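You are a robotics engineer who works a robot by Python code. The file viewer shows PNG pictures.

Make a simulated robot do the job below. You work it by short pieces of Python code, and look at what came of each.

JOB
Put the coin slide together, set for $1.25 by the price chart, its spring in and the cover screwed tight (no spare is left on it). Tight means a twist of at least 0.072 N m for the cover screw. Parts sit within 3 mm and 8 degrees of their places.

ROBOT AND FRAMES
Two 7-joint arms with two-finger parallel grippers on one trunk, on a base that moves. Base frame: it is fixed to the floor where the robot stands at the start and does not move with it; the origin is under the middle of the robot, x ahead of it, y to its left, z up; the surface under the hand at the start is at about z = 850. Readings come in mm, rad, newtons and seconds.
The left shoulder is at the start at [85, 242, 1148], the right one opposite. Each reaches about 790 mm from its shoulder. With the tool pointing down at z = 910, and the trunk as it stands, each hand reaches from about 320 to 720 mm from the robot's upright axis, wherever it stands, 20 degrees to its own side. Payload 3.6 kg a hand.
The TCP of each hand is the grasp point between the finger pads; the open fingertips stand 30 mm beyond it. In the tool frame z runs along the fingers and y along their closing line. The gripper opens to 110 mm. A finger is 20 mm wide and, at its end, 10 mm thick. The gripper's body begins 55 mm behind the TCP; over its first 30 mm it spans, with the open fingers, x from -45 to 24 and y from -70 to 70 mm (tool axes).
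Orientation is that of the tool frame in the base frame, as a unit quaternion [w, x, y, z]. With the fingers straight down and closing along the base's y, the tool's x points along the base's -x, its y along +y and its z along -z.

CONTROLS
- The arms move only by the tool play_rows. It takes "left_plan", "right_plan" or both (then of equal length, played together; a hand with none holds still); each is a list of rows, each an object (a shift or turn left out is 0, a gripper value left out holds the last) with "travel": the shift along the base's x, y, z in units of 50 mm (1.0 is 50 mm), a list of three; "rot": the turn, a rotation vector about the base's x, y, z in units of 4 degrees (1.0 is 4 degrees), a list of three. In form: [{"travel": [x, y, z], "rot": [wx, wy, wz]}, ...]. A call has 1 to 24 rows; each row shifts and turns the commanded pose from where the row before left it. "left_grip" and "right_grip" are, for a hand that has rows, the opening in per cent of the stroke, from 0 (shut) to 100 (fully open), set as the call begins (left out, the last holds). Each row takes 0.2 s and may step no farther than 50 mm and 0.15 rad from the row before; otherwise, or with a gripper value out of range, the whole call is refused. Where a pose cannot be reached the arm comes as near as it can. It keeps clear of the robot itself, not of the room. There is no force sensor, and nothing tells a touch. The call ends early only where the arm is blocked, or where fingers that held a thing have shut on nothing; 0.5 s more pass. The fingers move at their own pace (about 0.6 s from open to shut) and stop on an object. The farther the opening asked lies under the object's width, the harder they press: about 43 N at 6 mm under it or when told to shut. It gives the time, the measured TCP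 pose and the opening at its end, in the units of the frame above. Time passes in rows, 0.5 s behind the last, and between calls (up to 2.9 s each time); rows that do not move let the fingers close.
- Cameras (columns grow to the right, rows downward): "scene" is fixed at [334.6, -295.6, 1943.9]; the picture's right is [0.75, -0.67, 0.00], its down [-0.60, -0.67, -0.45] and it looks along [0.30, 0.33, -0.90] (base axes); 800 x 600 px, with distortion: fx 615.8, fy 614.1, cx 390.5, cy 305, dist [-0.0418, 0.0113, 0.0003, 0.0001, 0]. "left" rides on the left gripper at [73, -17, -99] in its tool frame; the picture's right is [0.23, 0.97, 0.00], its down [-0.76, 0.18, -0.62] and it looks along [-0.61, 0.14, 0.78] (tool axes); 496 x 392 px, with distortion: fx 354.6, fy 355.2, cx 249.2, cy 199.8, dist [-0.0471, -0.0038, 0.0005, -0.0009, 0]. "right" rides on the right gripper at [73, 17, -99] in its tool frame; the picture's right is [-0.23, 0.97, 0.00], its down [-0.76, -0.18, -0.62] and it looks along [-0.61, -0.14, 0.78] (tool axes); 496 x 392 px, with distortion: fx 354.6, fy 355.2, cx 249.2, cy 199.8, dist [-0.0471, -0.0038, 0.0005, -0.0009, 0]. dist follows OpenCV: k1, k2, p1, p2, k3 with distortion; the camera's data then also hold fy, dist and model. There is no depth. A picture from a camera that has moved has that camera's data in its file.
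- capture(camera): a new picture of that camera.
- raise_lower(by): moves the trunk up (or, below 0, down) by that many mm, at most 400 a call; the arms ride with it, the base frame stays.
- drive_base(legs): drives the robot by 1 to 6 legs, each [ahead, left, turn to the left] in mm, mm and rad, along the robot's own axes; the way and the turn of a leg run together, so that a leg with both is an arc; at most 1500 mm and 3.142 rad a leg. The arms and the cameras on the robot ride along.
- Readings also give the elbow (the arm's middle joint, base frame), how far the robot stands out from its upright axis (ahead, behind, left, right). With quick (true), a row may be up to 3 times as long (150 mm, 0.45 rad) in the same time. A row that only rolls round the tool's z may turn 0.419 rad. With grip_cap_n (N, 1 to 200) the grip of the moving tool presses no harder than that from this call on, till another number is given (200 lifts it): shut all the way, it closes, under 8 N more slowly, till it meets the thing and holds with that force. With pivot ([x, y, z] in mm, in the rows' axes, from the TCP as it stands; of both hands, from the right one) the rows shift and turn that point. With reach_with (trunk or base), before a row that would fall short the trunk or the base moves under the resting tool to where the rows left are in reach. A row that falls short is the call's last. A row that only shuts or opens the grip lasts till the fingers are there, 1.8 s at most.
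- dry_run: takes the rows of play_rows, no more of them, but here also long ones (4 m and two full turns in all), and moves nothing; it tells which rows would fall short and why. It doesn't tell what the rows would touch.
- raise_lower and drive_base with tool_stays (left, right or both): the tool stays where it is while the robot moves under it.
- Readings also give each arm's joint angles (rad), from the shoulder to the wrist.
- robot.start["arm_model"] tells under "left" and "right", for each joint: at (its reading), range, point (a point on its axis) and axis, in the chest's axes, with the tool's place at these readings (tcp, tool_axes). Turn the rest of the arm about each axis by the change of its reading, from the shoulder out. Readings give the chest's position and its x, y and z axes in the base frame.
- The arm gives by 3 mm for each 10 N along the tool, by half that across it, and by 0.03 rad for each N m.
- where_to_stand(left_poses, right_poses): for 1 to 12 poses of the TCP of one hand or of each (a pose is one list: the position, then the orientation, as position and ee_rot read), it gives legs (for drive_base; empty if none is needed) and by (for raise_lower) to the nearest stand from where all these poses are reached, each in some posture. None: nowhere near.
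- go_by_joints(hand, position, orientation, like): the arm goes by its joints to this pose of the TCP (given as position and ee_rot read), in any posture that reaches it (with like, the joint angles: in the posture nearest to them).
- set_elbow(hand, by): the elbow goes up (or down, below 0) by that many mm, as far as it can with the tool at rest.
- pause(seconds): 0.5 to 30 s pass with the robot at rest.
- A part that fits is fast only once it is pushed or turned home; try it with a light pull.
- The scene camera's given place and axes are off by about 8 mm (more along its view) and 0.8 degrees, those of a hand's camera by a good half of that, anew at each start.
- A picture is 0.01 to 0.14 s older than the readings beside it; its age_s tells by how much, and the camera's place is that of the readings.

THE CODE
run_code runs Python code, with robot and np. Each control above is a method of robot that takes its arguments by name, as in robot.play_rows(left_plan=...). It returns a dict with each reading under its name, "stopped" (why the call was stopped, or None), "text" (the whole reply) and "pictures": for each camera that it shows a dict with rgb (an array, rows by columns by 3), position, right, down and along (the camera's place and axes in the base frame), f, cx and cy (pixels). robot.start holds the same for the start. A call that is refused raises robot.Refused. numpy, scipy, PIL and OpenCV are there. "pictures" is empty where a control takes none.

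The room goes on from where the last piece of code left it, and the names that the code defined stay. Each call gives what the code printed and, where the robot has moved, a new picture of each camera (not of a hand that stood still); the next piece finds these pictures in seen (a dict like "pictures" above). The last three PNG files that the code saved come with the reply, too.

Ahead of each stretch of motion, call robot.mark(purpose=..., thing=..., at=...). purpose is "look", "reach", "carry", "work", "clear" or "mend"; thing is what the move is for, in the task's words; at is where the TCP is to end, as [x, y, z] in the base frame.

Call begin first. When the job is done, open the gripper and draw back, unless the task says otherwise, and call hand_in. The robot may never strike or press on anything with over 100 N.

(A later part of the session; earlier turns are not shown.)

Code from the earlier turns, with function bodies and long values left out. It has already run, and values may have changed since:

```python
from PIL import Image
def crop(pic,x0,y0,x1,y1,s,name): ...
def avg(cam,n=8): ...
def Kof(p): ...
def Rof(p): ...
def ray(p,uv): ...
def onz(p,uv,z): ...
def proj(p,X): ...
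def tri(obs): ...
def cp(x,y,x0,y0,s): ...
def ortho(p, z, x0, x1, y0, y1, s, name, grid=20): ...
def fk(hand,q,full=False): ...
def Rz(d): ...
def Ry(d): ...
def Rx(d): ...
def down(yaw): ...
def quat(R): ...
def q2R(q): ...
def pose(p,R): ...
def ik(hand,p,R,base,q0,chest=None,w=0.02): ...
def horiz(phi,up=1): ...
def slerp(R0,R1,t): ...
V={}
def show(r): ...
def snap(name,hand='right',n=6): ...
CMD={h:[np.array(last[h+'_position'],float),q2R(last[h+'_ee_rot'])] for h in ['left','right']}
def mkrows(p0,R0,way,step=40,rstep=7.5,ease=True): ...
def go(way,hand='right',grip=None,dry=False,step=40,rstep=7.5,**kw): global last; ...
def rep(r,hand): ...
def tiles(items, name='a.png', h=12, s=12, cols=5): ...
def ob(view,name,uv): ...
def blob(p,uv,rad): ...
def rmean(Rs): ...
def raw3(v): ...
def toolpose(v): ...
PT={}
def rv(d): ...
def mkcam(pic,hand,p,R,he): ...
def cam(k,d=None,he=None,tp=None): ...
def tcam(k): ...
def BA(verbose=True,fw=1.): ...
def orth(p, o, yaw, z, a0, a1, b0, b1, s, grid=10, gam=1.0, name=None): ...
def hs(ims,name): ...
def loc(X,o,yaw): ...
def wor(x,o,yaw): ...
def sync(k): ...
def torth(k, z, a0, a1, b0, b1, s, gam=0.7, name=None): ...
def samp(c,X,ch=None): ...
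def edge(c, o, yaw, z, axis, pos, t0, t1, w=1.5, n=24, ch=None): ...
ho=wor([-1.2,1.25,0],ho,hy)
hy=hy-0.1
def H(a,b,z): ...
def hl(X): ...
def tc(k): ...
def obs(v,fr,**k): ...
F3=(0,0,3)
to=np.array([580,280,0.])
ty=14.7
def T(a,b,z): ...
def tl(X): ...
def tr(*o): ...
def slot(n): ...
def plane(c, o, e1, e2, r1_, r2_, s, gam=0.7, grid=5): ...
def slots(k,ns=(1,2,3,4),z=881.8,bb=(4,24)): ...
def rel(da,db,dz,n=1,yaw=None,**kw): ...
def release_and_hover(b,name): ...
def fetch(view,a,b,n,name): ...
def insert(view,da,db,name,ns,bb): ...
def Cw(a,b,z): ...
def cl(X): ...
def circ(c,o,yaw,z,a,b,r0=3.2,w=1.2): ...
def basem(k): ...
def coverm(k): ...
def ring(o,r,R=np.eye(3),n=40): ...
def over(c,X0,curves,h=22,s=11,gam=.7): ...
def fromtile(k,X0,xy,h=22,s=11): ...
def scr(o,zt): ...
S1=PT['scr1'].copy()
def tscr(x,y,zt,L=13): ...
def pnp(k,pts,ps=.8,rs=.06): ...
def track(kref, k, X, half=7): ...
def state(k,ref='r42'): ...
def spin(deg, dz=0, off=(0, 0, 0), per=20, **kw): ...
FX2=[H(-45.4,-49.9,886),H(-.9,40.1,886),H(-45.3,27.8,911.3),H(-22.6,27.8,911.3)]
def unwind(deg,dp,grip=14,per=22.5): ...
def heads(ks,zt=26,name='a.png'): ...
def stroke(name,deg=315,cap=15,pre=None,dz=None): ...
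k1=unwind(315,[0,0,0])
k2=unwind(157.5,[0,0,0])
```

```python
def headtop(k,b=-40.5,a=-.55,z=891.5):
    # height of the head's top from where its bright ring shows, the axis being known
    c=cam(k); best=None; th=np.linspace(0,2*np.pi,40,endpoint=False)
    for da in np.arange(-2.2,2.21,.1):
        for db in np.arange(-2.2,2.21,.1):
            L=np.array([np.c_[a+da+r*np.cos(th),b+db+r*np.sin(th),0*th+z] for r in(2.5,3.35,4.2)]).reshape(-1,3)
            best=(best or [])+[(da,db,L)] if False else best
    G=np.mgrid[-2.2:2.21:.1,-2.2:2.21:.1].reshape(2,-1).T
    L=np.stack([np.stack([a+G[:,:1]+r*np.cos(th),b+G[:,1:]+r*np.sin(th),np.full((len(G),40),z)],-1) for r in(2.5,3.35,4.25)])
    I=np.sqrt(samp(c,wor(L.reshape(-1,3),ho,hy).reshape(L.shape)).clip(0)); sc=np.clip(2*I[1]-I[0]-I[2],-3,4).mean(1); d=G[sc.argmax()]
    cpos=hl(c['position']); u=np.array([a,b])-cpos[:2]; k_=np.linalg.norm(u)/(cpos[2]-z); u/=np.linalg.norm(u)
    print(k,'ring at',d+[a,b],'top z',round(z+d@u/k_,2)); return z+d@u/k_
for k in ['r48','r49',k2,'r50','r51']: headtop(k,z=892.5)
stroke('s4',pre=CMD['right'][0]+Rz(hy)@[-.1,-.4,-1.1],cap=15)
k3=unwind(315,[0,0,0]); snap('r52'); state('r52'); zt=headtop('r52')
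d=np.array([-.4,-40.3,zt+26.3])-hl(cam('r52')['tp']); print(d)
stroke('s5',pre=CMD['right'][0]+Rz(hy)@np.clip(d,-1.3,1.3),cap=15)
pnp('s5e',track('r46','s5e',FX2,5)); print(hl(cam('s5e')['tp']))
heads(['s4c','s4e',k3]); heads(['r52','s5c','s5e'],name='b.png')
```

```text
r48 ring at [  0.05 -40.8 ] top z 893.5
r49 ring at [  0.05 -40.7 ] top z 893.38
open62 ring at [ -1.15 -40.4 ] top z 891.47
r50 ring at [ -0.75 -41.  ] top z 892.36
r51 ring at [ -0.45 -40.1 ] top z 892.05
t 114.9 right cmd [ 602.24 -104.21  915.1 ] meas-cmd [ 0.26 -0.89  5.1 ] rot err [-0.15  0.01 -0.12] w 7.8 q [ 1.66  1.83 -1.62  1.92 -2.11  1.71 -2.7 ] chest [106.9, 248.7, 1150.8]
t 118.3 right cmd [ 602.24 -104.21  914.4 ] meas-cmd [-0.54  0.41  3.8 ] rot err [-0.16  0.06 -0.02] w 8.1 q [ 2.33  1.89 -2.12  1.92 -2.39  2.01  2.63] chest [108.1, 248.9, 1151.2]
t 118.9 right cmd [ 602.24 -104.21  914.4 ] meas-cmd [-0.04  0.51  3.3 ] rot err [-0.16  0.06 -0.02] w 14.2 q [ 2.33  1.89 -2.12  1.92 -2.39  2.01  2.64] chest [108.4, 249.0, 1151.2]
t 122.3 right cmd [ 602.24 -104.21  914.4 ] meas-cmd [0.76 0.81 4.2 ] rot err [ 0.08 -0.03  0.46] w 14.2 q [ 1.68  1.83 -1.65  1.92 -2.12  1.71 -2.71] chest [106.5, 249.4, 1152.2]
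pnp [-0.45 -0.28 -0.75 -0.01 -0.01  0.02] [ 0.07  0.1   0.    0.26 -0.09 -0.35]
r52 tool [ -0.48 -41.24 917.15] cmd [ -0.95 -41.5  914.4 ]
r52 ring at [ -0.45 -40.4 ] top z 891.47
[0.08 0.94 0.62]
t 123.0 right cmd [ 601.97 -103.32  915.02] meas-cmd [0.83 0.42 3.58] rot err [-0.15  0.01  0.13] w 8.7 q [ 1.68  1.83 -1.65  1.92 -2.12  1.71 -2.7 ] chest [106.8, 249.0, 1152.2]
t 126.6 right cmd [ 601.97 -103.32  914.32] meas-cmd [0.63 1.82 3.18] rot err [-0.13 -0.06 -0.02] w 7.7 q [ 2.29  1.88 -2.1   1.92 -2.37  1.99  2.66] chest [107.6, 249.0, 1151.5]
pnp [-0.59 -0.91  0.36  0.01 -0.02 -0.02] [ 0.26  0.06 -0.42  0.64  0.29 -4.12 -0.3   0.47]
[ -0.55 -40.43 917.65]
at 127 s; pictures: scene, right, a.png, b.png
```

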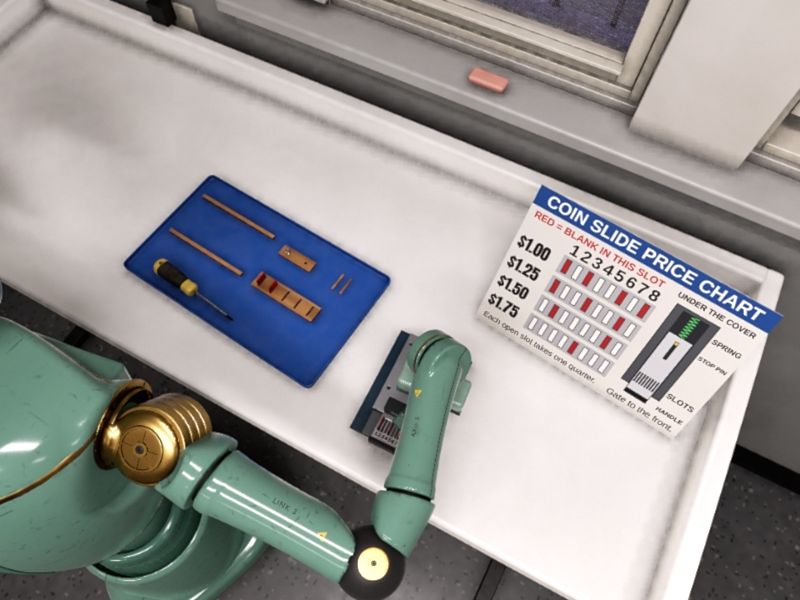

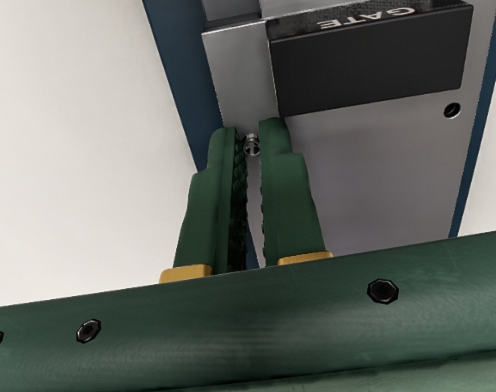

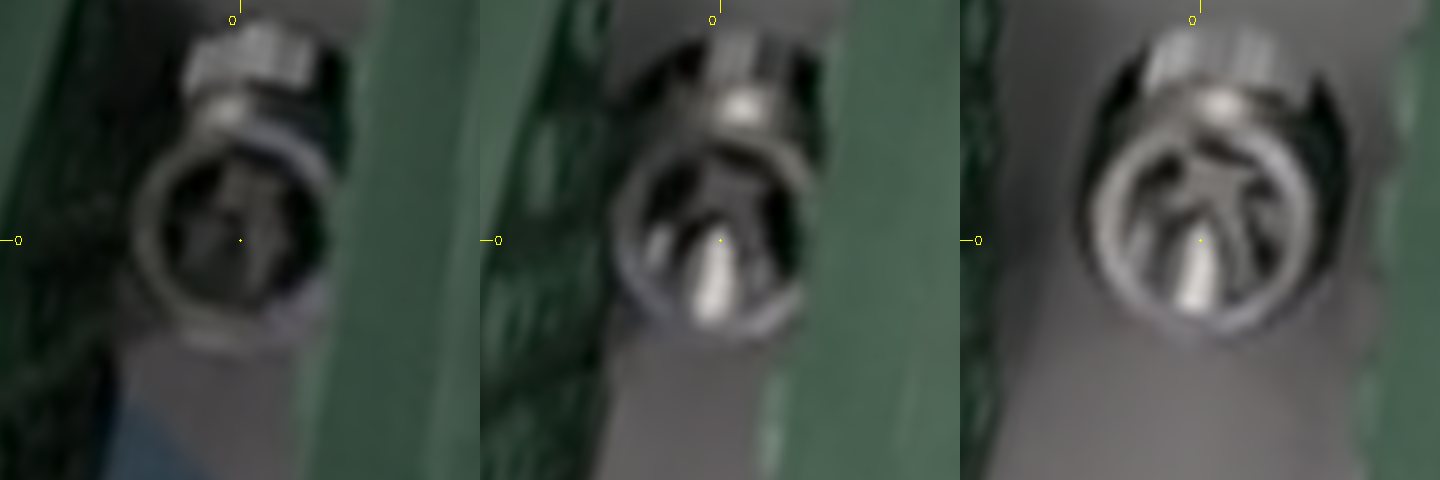

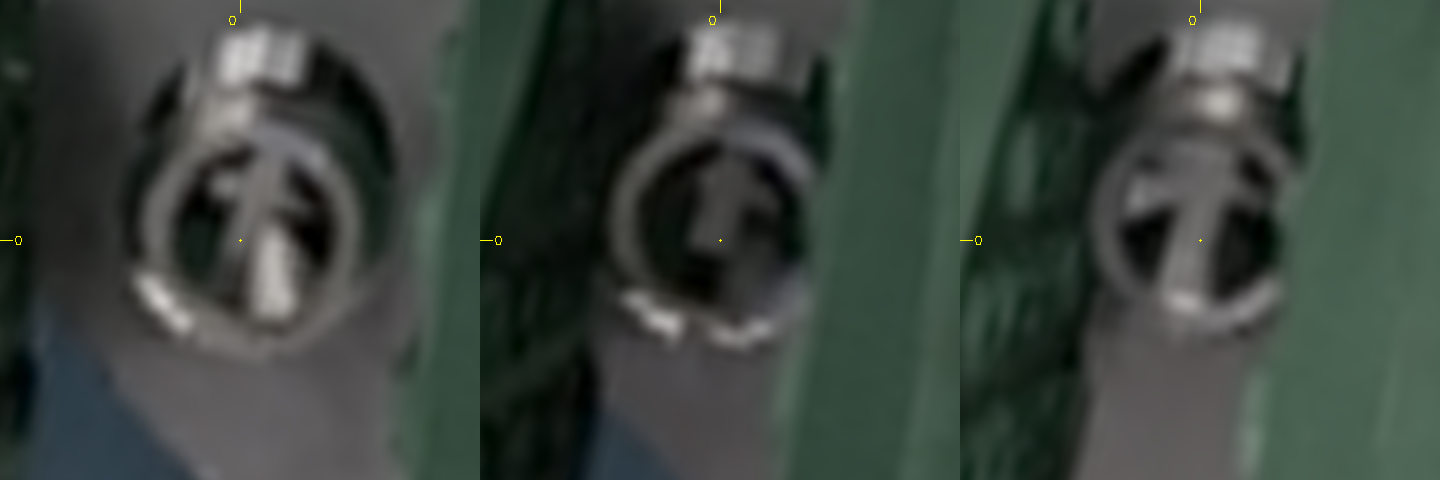

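```python
k4=unwind(315,[0,0,0]); snap('r53'); state('r53'); zt=headtop('r53')
d=np.array([-.4,-40.3,917.3])-hl(cam('r53')['tp']); print(d)
stroke('s6',deg=105,pre=CMD['right'][0]+Rz(hy)@np.clip(d,-1.3,1.3),cap=8)
heads([k4,'r53','s6c'],zt=26.5); heads(['s6c','s6e'],zt=26.5,name='b.png')
```

```text
t 127.3 right cmd [ 601.97 -103.32  914.32] meas-cmd [0.03 1.32 2.98] rot err [-0.16  0.06  0.34] w 13.8 q [ 2.29  1.88 -2.09  1.92 -2.37  1.99  2.65] chest [107.3, 249.4, 1151.5]
t 130.5 right cmd [ 601.97 -103.32  914.32] meas-cmd [0.33 1.42 2.98] rot err [ 0.06 -0.14  0.35] w 13.8 q [ 1.65  1.83 -1.62  1.93 -2.11  1.71 -2.7 ] chest [107.8, 249.1, 1151.9]
pnp [-0.18 -0.35  0.07 -0.   -0.    0.  ] [ 0.11 -0.05 -0.23  0.16  0.08 -0.08]
r53 tool [ -0.36 -40.04 918.12] cmd [ -0.87 -40.56 914.32]
r53 ring at [ -0.85 -40.1 ] top z 890.65
[-0.04 -0.26 -0.82]
t 131.2 right cmd [ 602.02 -103.57  913.5 ] meas-cmd [1.78 0.27 4.7 ] rot err [-0.04 -0.01  0.35] w 7.7 q [ 1.65  1.83 -1.62  1.92 -2.11  1.71 -2.7 ] chest [107.5, 249.1, 1151.9]
t 132.7 right cmd [ 602.02 -103.57  913.27] meas-cmd [1.98 0.67 4.83] rot err [-0.11  0.29 -0.07] w 7.7 q [ 1.84  1.84 -1.76  1.93 -2.19  1.78 -0.89] chest [107.6, 249.1, 1151.5]
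at 133 s; pictures: scene, right, a.png, b.png
```

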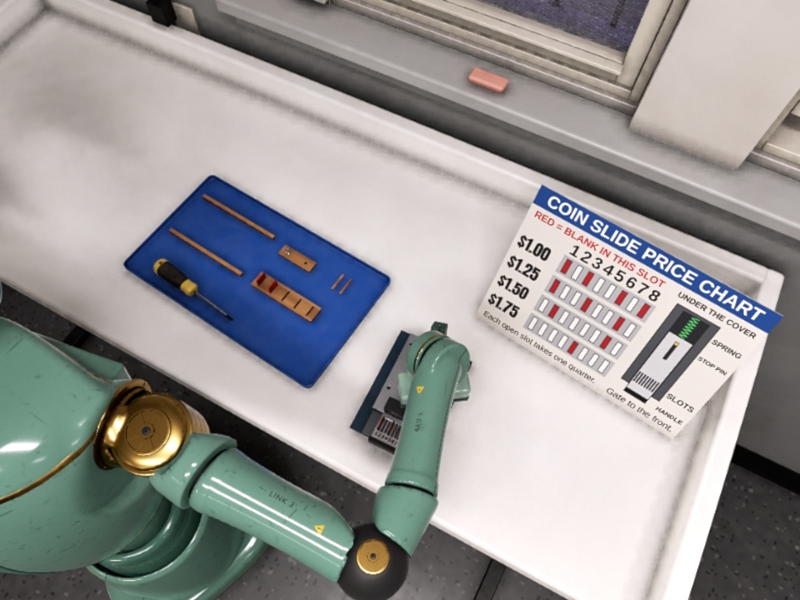

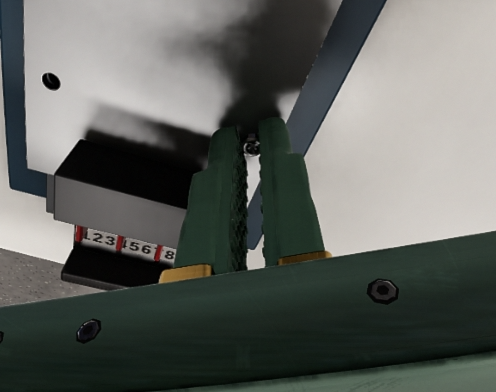

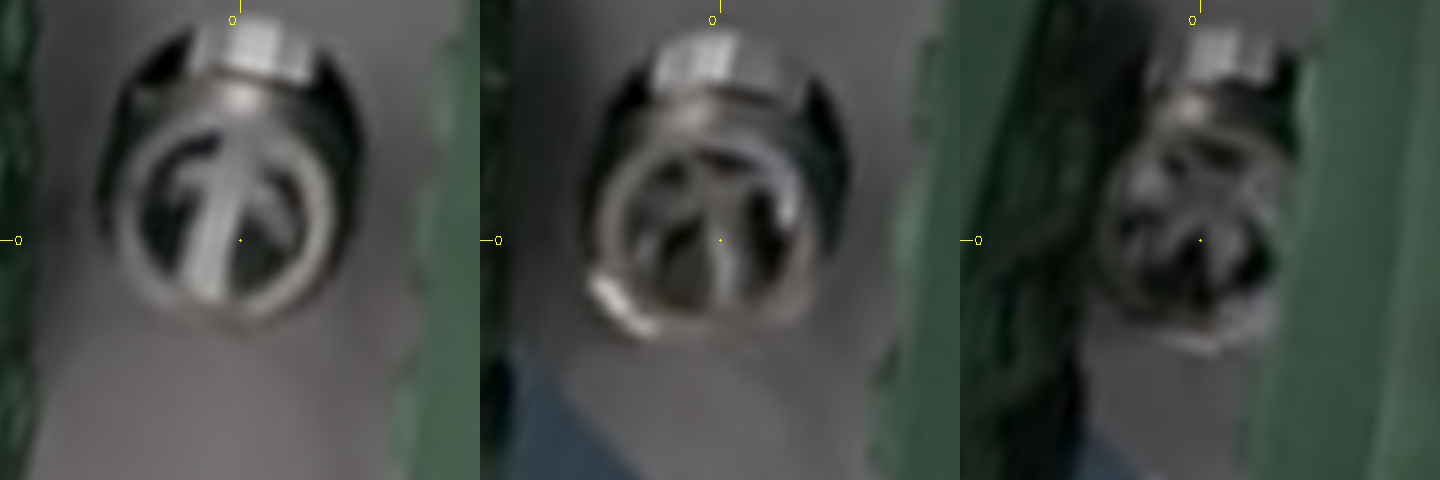

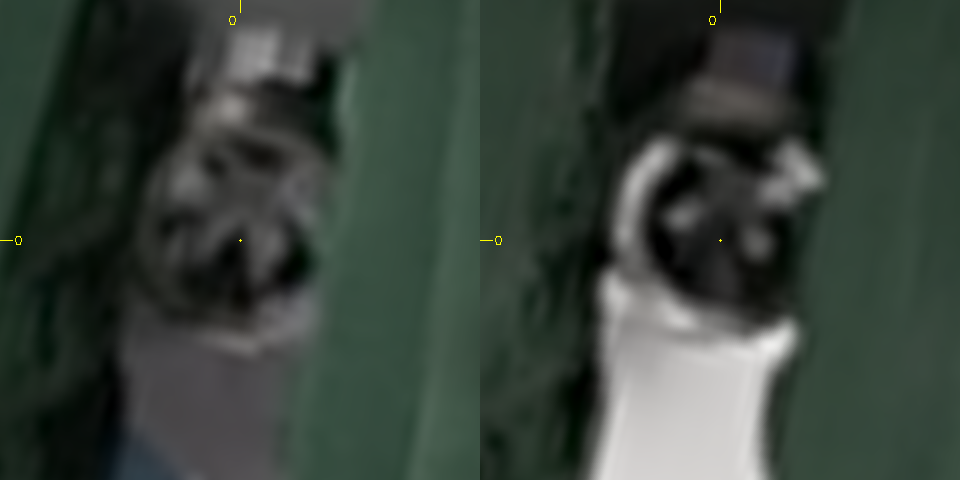

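```python
spin(170,-0.3,per=21.5); snap('s6f'); spin(40,0); snap('s6g')
heads(['s6c','s6f','s6g'],zt=26.5)
pnp('s6g',track('r46','s6g',FX2,5)); print(hl(cam('s6g')['tp']))
```

```text
t 134.6 right cmd [ 602.02 -103.57  912.97] meas-cmd [0.58 1.57 4.33] rot err [-0.08 -0.3  -0.  ] w 7.6 q [ 2.2   1.87 -2.03  1.93 -2.33  1.94  1.99] chest [107.7, 249.1, 1151.5]
t 135.4 right cmd [ 602.02 -103.57  912.97] meas-cmd [0.38 1.07 4.33] rot err [-0.17 -0.42  0.12] w 7.8 q [ 2.31  1.89 -2.11  1.93 -2.38  1.99  2.65] chest [107.2, 248.8, 1151.6]
pnp [-0.24 -0.61  0.44 -0.   -0.02  0.11] [-0.03  1.24  0.21 -0.21 -0.2  -0.94  0.08  0.26]
[ -0.96 -40.43 917.99]
at 135 s; pictures: scene, right, a.png
```

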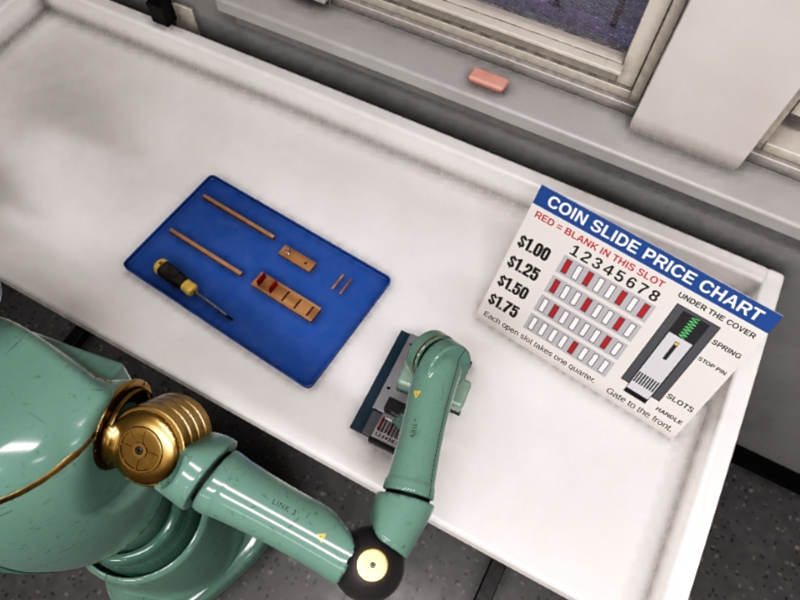

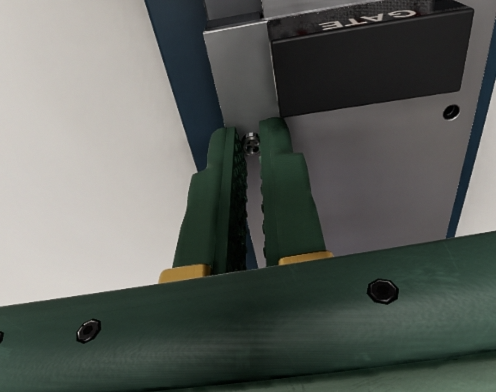

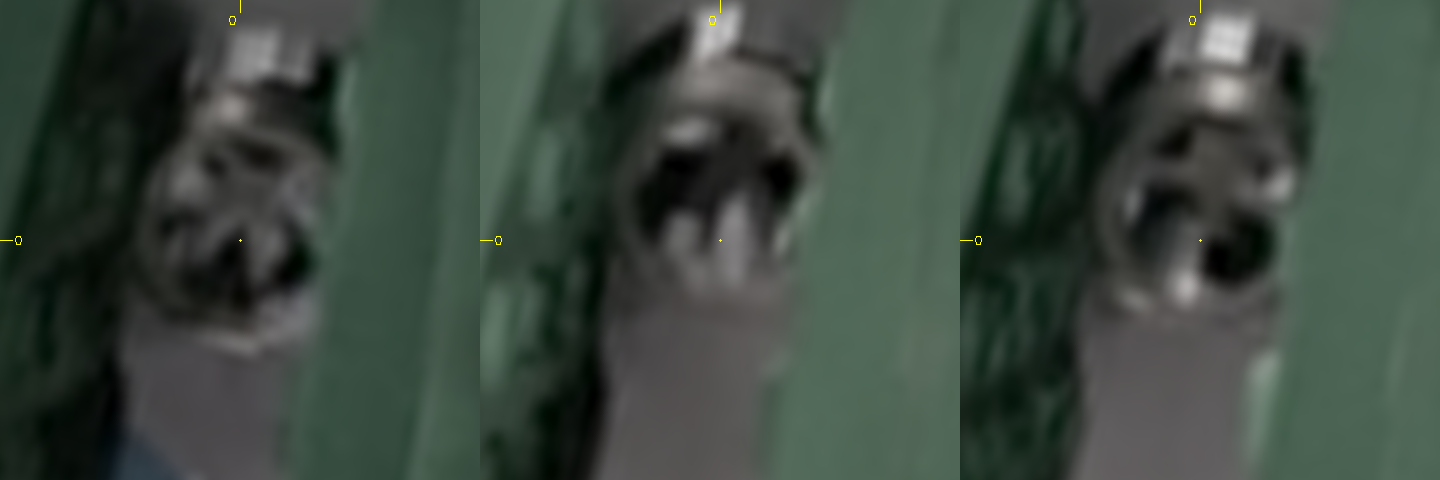

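```python
p=CMD['right'][0]
robot.mark(purpose='clear',thing='cover screw',at=list(H(-.5,-40,950)))
go([(p,None,1)],grip=17); snap('r54'); pnp('r54',track('r46','r54',FX2,5)); headtop('r54',z=890); sync('r54')
robot.mark(purpose='reach',thing='second cover screw',at=[S1[0],S1[1],897])
p,R=CMD['right']
go([(p+[4,2,30],Rz(8)@R,1),((S1[0]-2,S1[1]-22,935),down(-180)),((S1[0],S1[1],908),None,2)],step=45,rstep=8.3)
r55=snap('r55'); c=cam('r55'); print(tl(c['tp']))
hs([orth(cam(k),ho,hy,890,-8,8,-48,-32,30,grid=2,gam=.7) for k in ['s6f','s6g','r54']],'b.png')
hs([over(c,S1-[0,0,3],scr(S1,870.8),h=32),orth(c,to,ty,870.8,37,59,29,51,32,grid=2)],'a.png')
```

```text
t 136.0 right cmd [ 602.02 -103.57  912.97] meas-cmd [0.18 0.37 4.73] rot err [ 0.25 -0.21 -0.02] w 17.3 q [ 2.31  1.89 -2.11  1.92 -2.38  1.99  2.65] chest [107.1, 249.1, 1151.6]
pnp [-0.42  0.09  0.56  0.01 -0.01 -0.02] [ 0.3  -0.09 -0.3   0.46 -0.04 -2.04  0.03  0.92]
r54 ring at [ -0.75 -40.3 ] top z 889.61
sync r54 actual-cmd [-0.45  1.34  4.68] [ 0.29 -0.12 -0.01]
t 140.8 right cmd [616.43 331.2  908.  ] meas-cmd [ 1.27 -2.3   0.4 ] rot err [0.23 0.   0.23] w 17.3 q [ 1.96  0.56 -2.04  1.56 -1.8   1.45  1.02] chest [106.3, 249.3, 1150.3]
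[ 48.64  38.47 908.03]
at 141 s; pictures: scene, right, b.png, a.png
```

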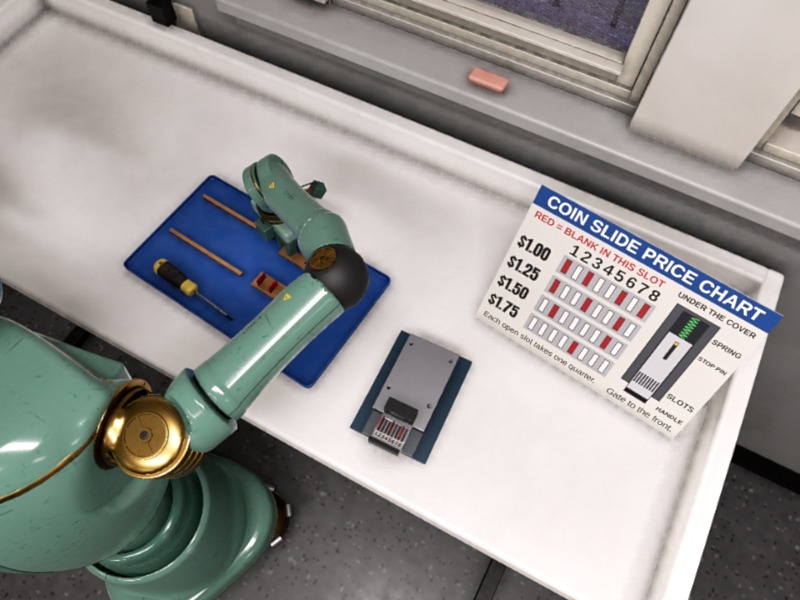

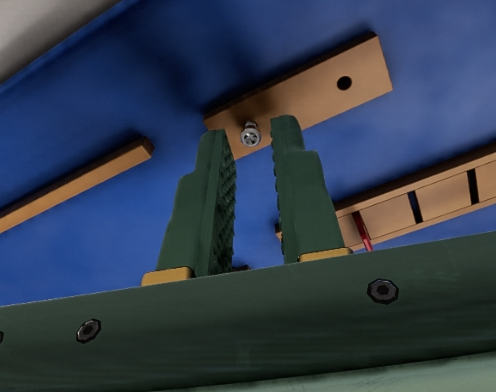

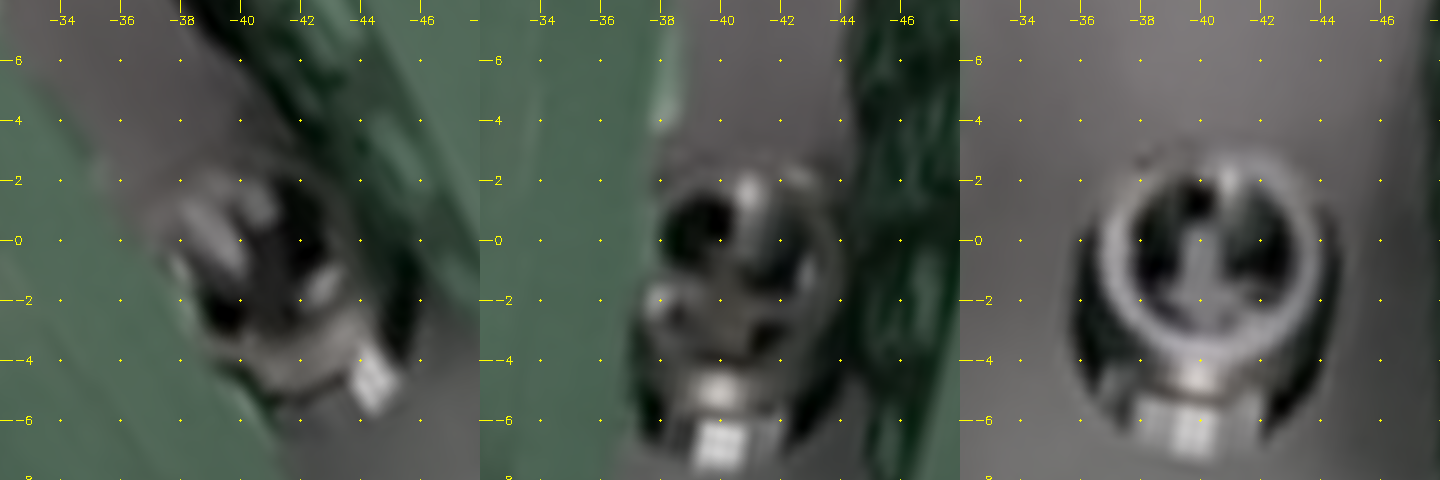

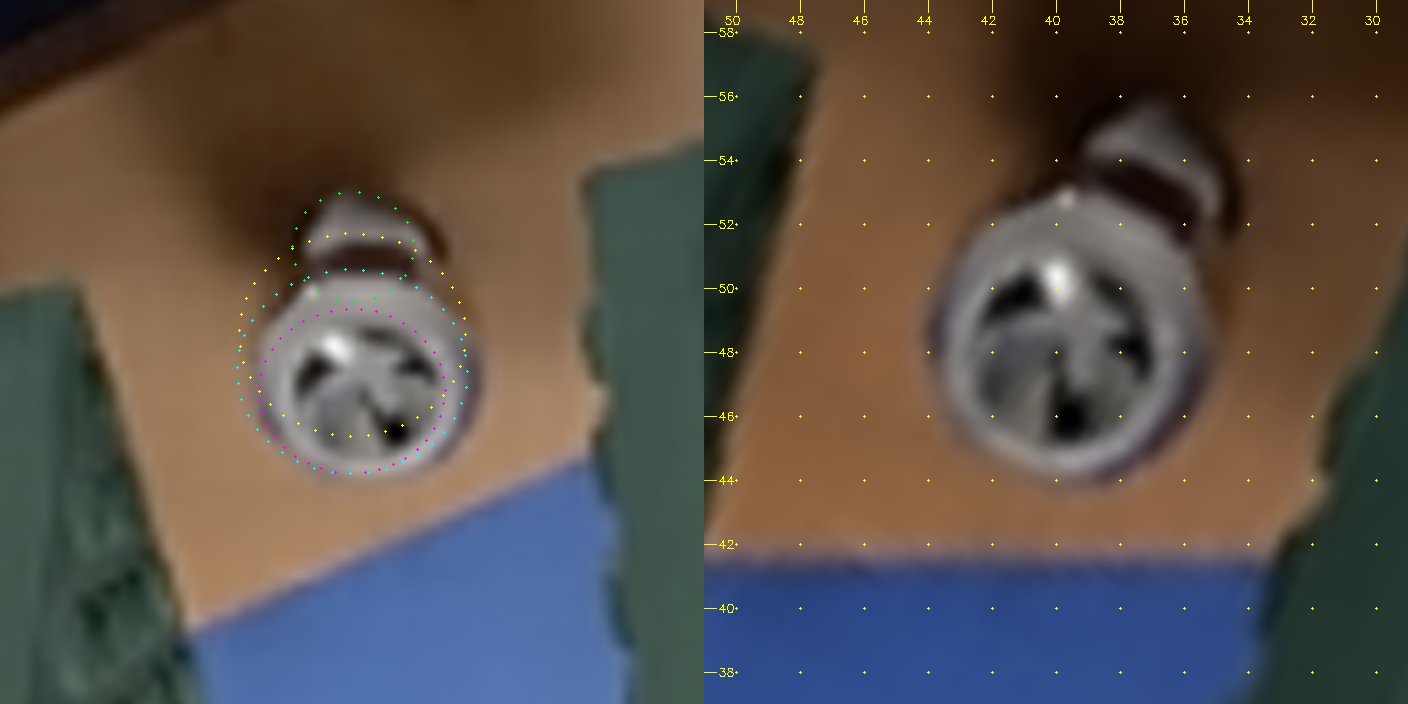

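```python
sync('r55')
go([(T(48.1,39.65,896.8),down(-180),2)])
go([(CMD['right'][0],None,1)],grip=0,grip_cap_n=25); snap('r56')
robot.mark(purpose='carry',thing='second cover screw',at=list(H(-.5,39.8,920)))
p=CMD['right'][0]
go([(p+[0,0,12],None,1),(p+[0,-10,40],down(-172),1),(H(-.5,52,946),down(-22),19),(H(-.5,39.8,934),down(-8),2)])
r57=snap('r57'); c=cam('r57'); print(hl(c['tp'])); crop(r57,0,0,496,310,3,'b.png')
hs([over(tcam(k),[0,0,34],tscr(0,0,26,13),h=32) for k in ['r56','r57']],'a.png')
```

```text
sync r55 actual-cmd [ 0.85 -1.65  0.03] [ 0.21 -0.    0.27]
t 141.5 right cmd [616.46 330.56 896.8 ] meas-cmd [0.24 0.14 0.1 ] rot err [ 0.23  0.11 -0.23] w 17.3 q [ 1.93  0.56 -2.04  1.55 -1.81  1.43  1.04] chest [106.5, 249.6, 1150.3]
t 142.3 right cmd [616.46 330.56 896.8 ] meas-cmd [ 0.24 -0.06  0.2 ] rot err [ 0.23  0.11 -0.23] w 7.8 q [ 1.93  0.56 -2.04  1.55 -1.8   1.43  1.04] chest [106.5, 249.6, 1150.3]
t 147.4 right cmd [571.98 -28.75 934.  ] meas-cmd [ 0.52  1.05 -0.2 ] rot err [0.01 0.11 0.09] w 7.8 q [ 2.21  1.8  -2.04  2.15 -2.31  1.97 -2.75] chest [106.4, 249.3, 1150.4]
[  0.07  39.73 934.06]
at 147 s; pictures: scene, right, b.png, a.png
```

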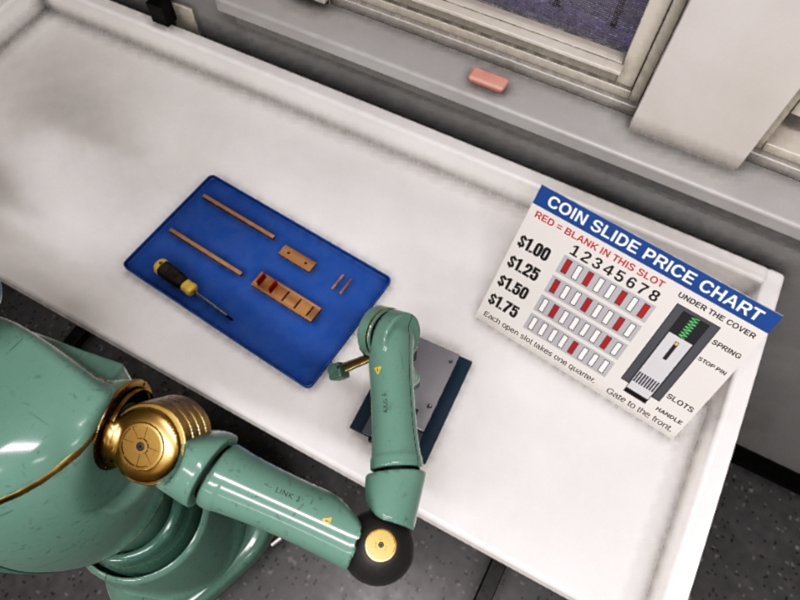

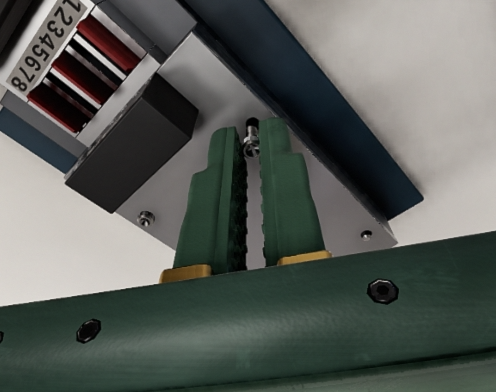

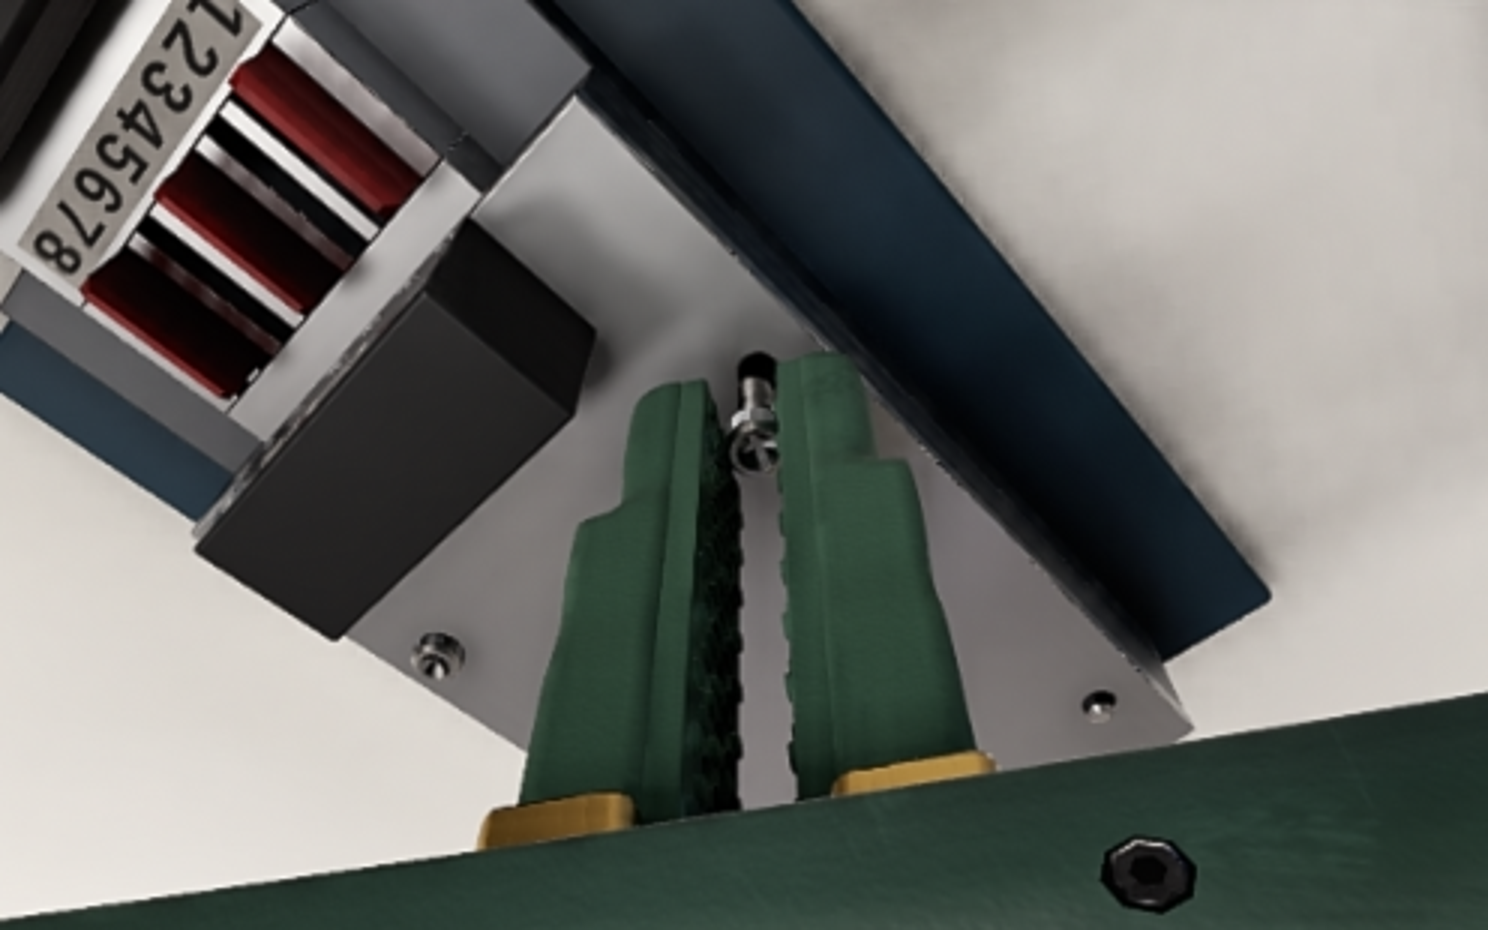

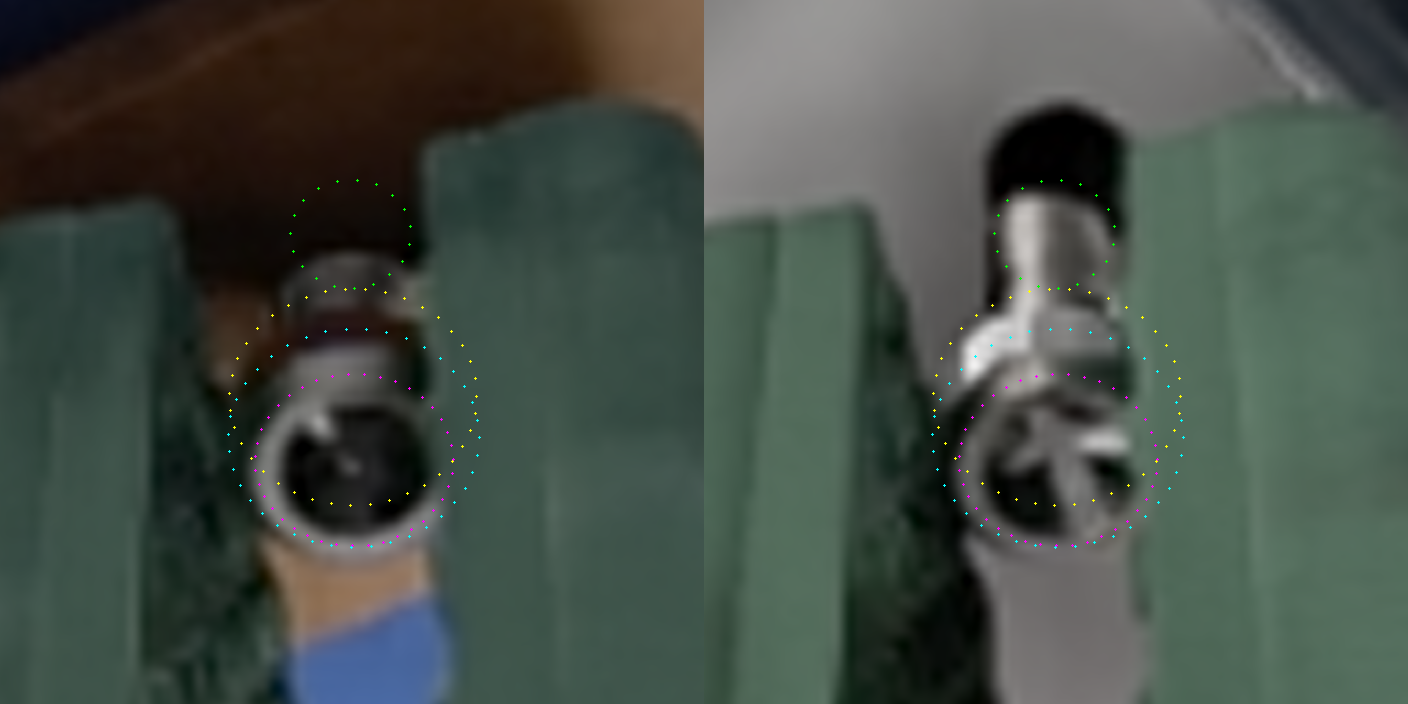

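```python
FX3=[H(-45.6,50.1,886),H(113.8,50.4,886),PT['baseBL'],H(-22.5,-27.6,911.3),H(-22.6,27.8,886)]
pnp('r57',list(zip(FX3,[cp(*a,*F3) for a in [(574,94),(1195,730),(1273,597),(337,642),(597,331)]])))
c=cam('r57'); print(hl(c['tp']),hl(c['tp']+c['tR']@[-.3,0,43]))
hs([over(c,H(-.9,40.1,886),[ring(H(-.9,40.1,886),3.2),ring(c['tp']+c['tR']@[-.3,0,43],2.4)],h=32),orth(c,ho,hy,886,-16,16,24,56,22,grid=2)],'a.png')
Image.fromarray(over(c,H(-.5,-40.4,888),[ring(H(-.5,-40.4,886),4.65),ring(H(-.5,-40.4,890),3.6)],h=16,s=20)).save('b.png')
```

```text
pnp [-1.26 -0.49 -0.03  0.01 -0.04 -0.35] [ 1.41  0.32  0.58  0.14 -1.37  0.71 -1.23 -0.32 -0.12 -0.81]
[ -1.28  39.75 934.03] [ -1.06  39.59 891.03]
at 147 s; pictures: a.png, b.png
```

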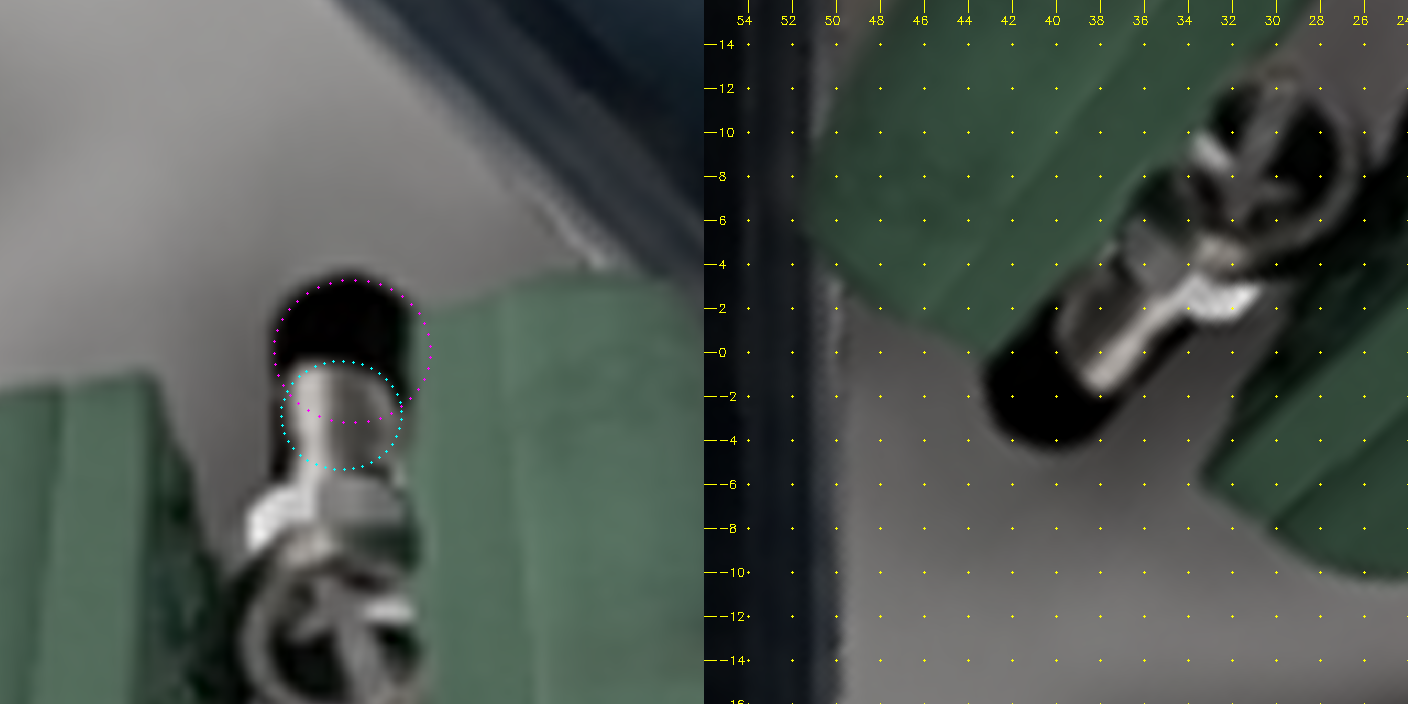

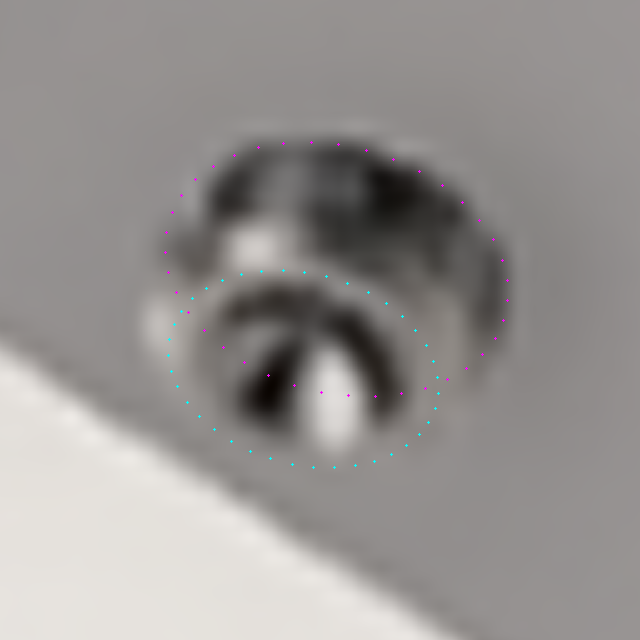

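```python
sync('r57')
p=CMD['right'][0]+Rz(hy)@[0.1,0.35,-3]
go([(p,None,1),(p+[0,0,-7],None,2),(p+[0,0,-12.7],None,2)])
def state(k,ref='r57',F=None):
    pnp(k,track(ref,k,FX3 if F is None else F,6)); c=cam(k); print(k,'tool',hl(c['tp']),'cmd',hl(CMD['right'][0]))
r58=snap('r58'); state('r58')
hs([over(tcam(k),[0,0,34],tscr(-.3,0,26,13),h=32) for k in ['r45','r58']],'a.png')
```

```text
sync r57 actual-cmd [-0.7  -0.34  0.03] [-0.04  0.04 -0.24]
t 148.7 right cmd [571.24 -28.73 918.33] meas-cmd [ 1.16 -0.07 -0.33] rot err [-0.08 -0.04  0.21] w 7.8 q [ 2.19  1.79 -2.07  2.15 -2.3   1.9  -2.71] chest [106.4, 249.1, 1150.4]
pnp [-0.47 -0.14  0.08  0.   -0.01 -0.  ] [-0.09 -0.12 -0.07  0.24  0.22  0.1  -0.08 -0.14]
r58 tool [ -0.63  39.9  919.12] cmd [ -1.18  40.1  918.33]
at 149 s; pictures: scene, right, a.png
```

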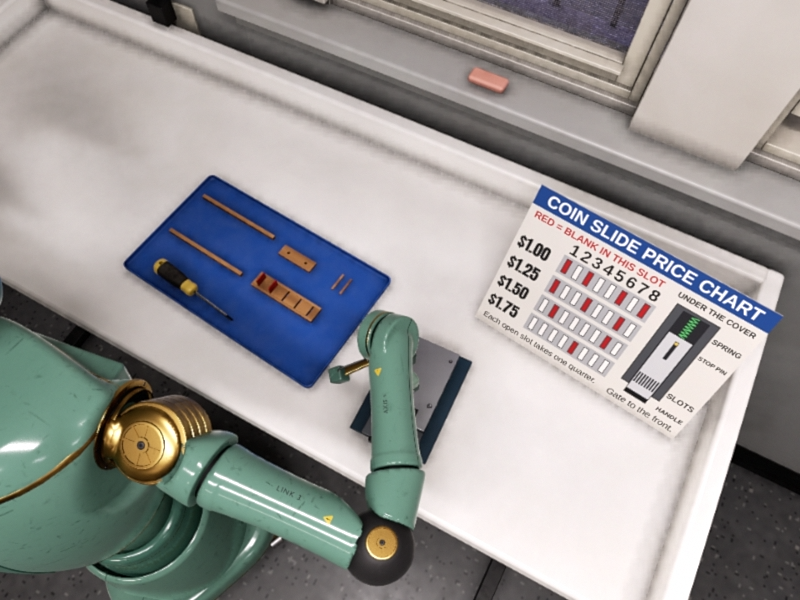

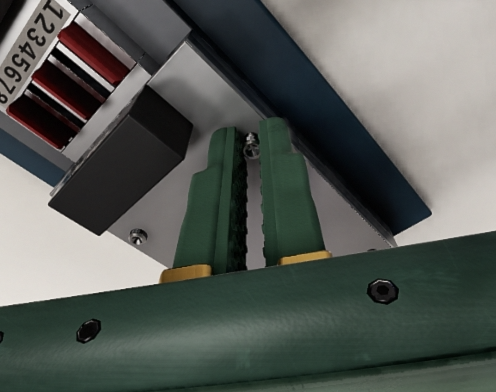

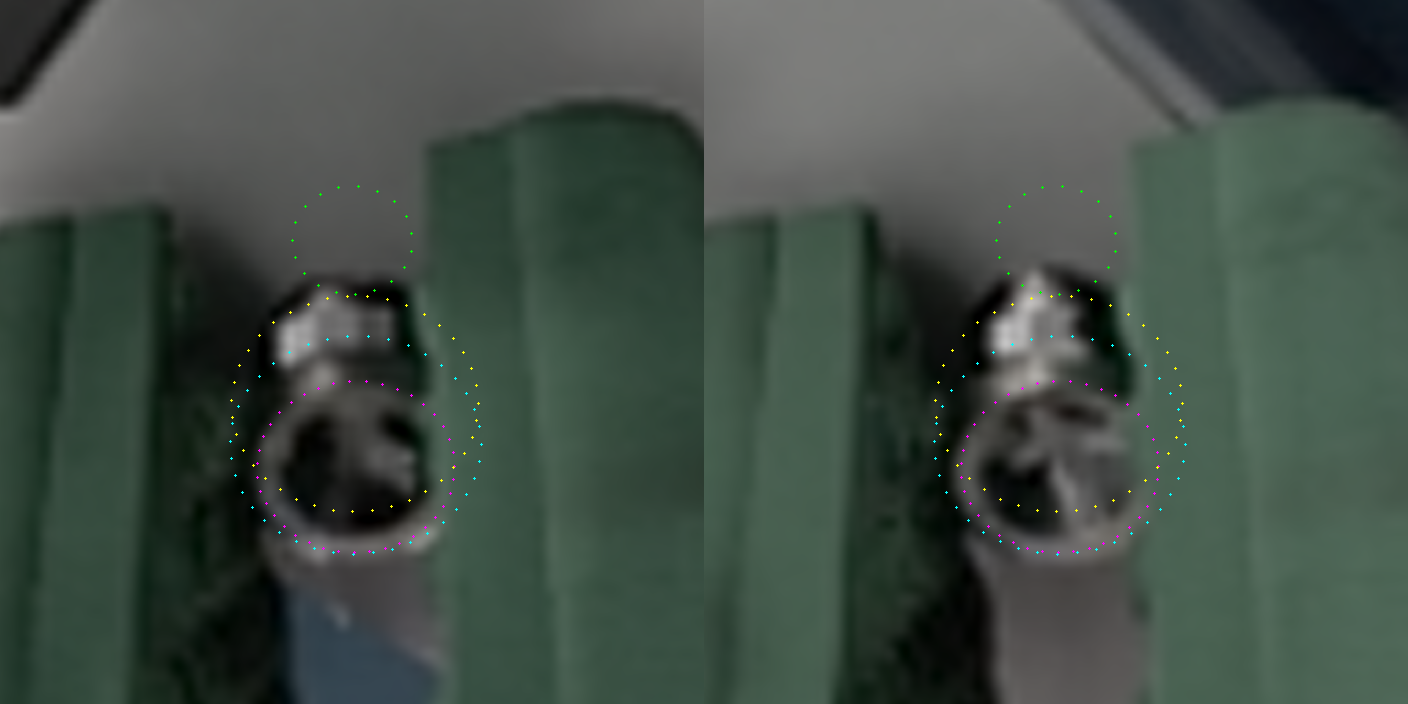

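```python
robot.mark(purpose='work',thing='second cover screw',at=list(H(-.6,39.8,918)))
p,R=CMD['right']; p=p+[0,0,-1.2]
go([(p,R,1)]+[(p+[0,0,-.6*i/15],Rz(-21*i)@R,1) for i in range(1,16)])
r59=snap('r59'); print(hl(cam('r59')['tp'])); crop(r59,0,0,496,310,3,'b.png')
rel(0,0,4.0,1); r60=snap('r60'); print(hl(cam('r60')['tp']))
hs([over(tcam(k),[0,0,34],tscr(-.3,0,26,13),h=22) for k in ['r58','r59','r60']],'a.png')
```

```text
t 152.4 right cmd [571.24 -28.73 916.53] meas-cmd [1.66 0.03 2.17] rot err [-0.27 -0.11 -0.15] w 7.9 q [ 2.27  1.8  -2.14  2.15 -2.33  1.93  2.78] chest [106.2, 249.1, 1150.1]
[ -0.17  39.91 918.63]
t 152.8 right cmd [571.24 -28.73 920.53] meas-cmd [ 1.76  0.03 -1.73] rot err [-0.27 -0.11 -0.04] w 7.9 q [ 2.27  1.8  -2.14  2.15 -2.33  1.93  2.77] chest [107.9, 248.5, 1150.1]
[ -0.39  39.98 919.16]
at 153 s; pictures: scene, right, b.png, a.png
```

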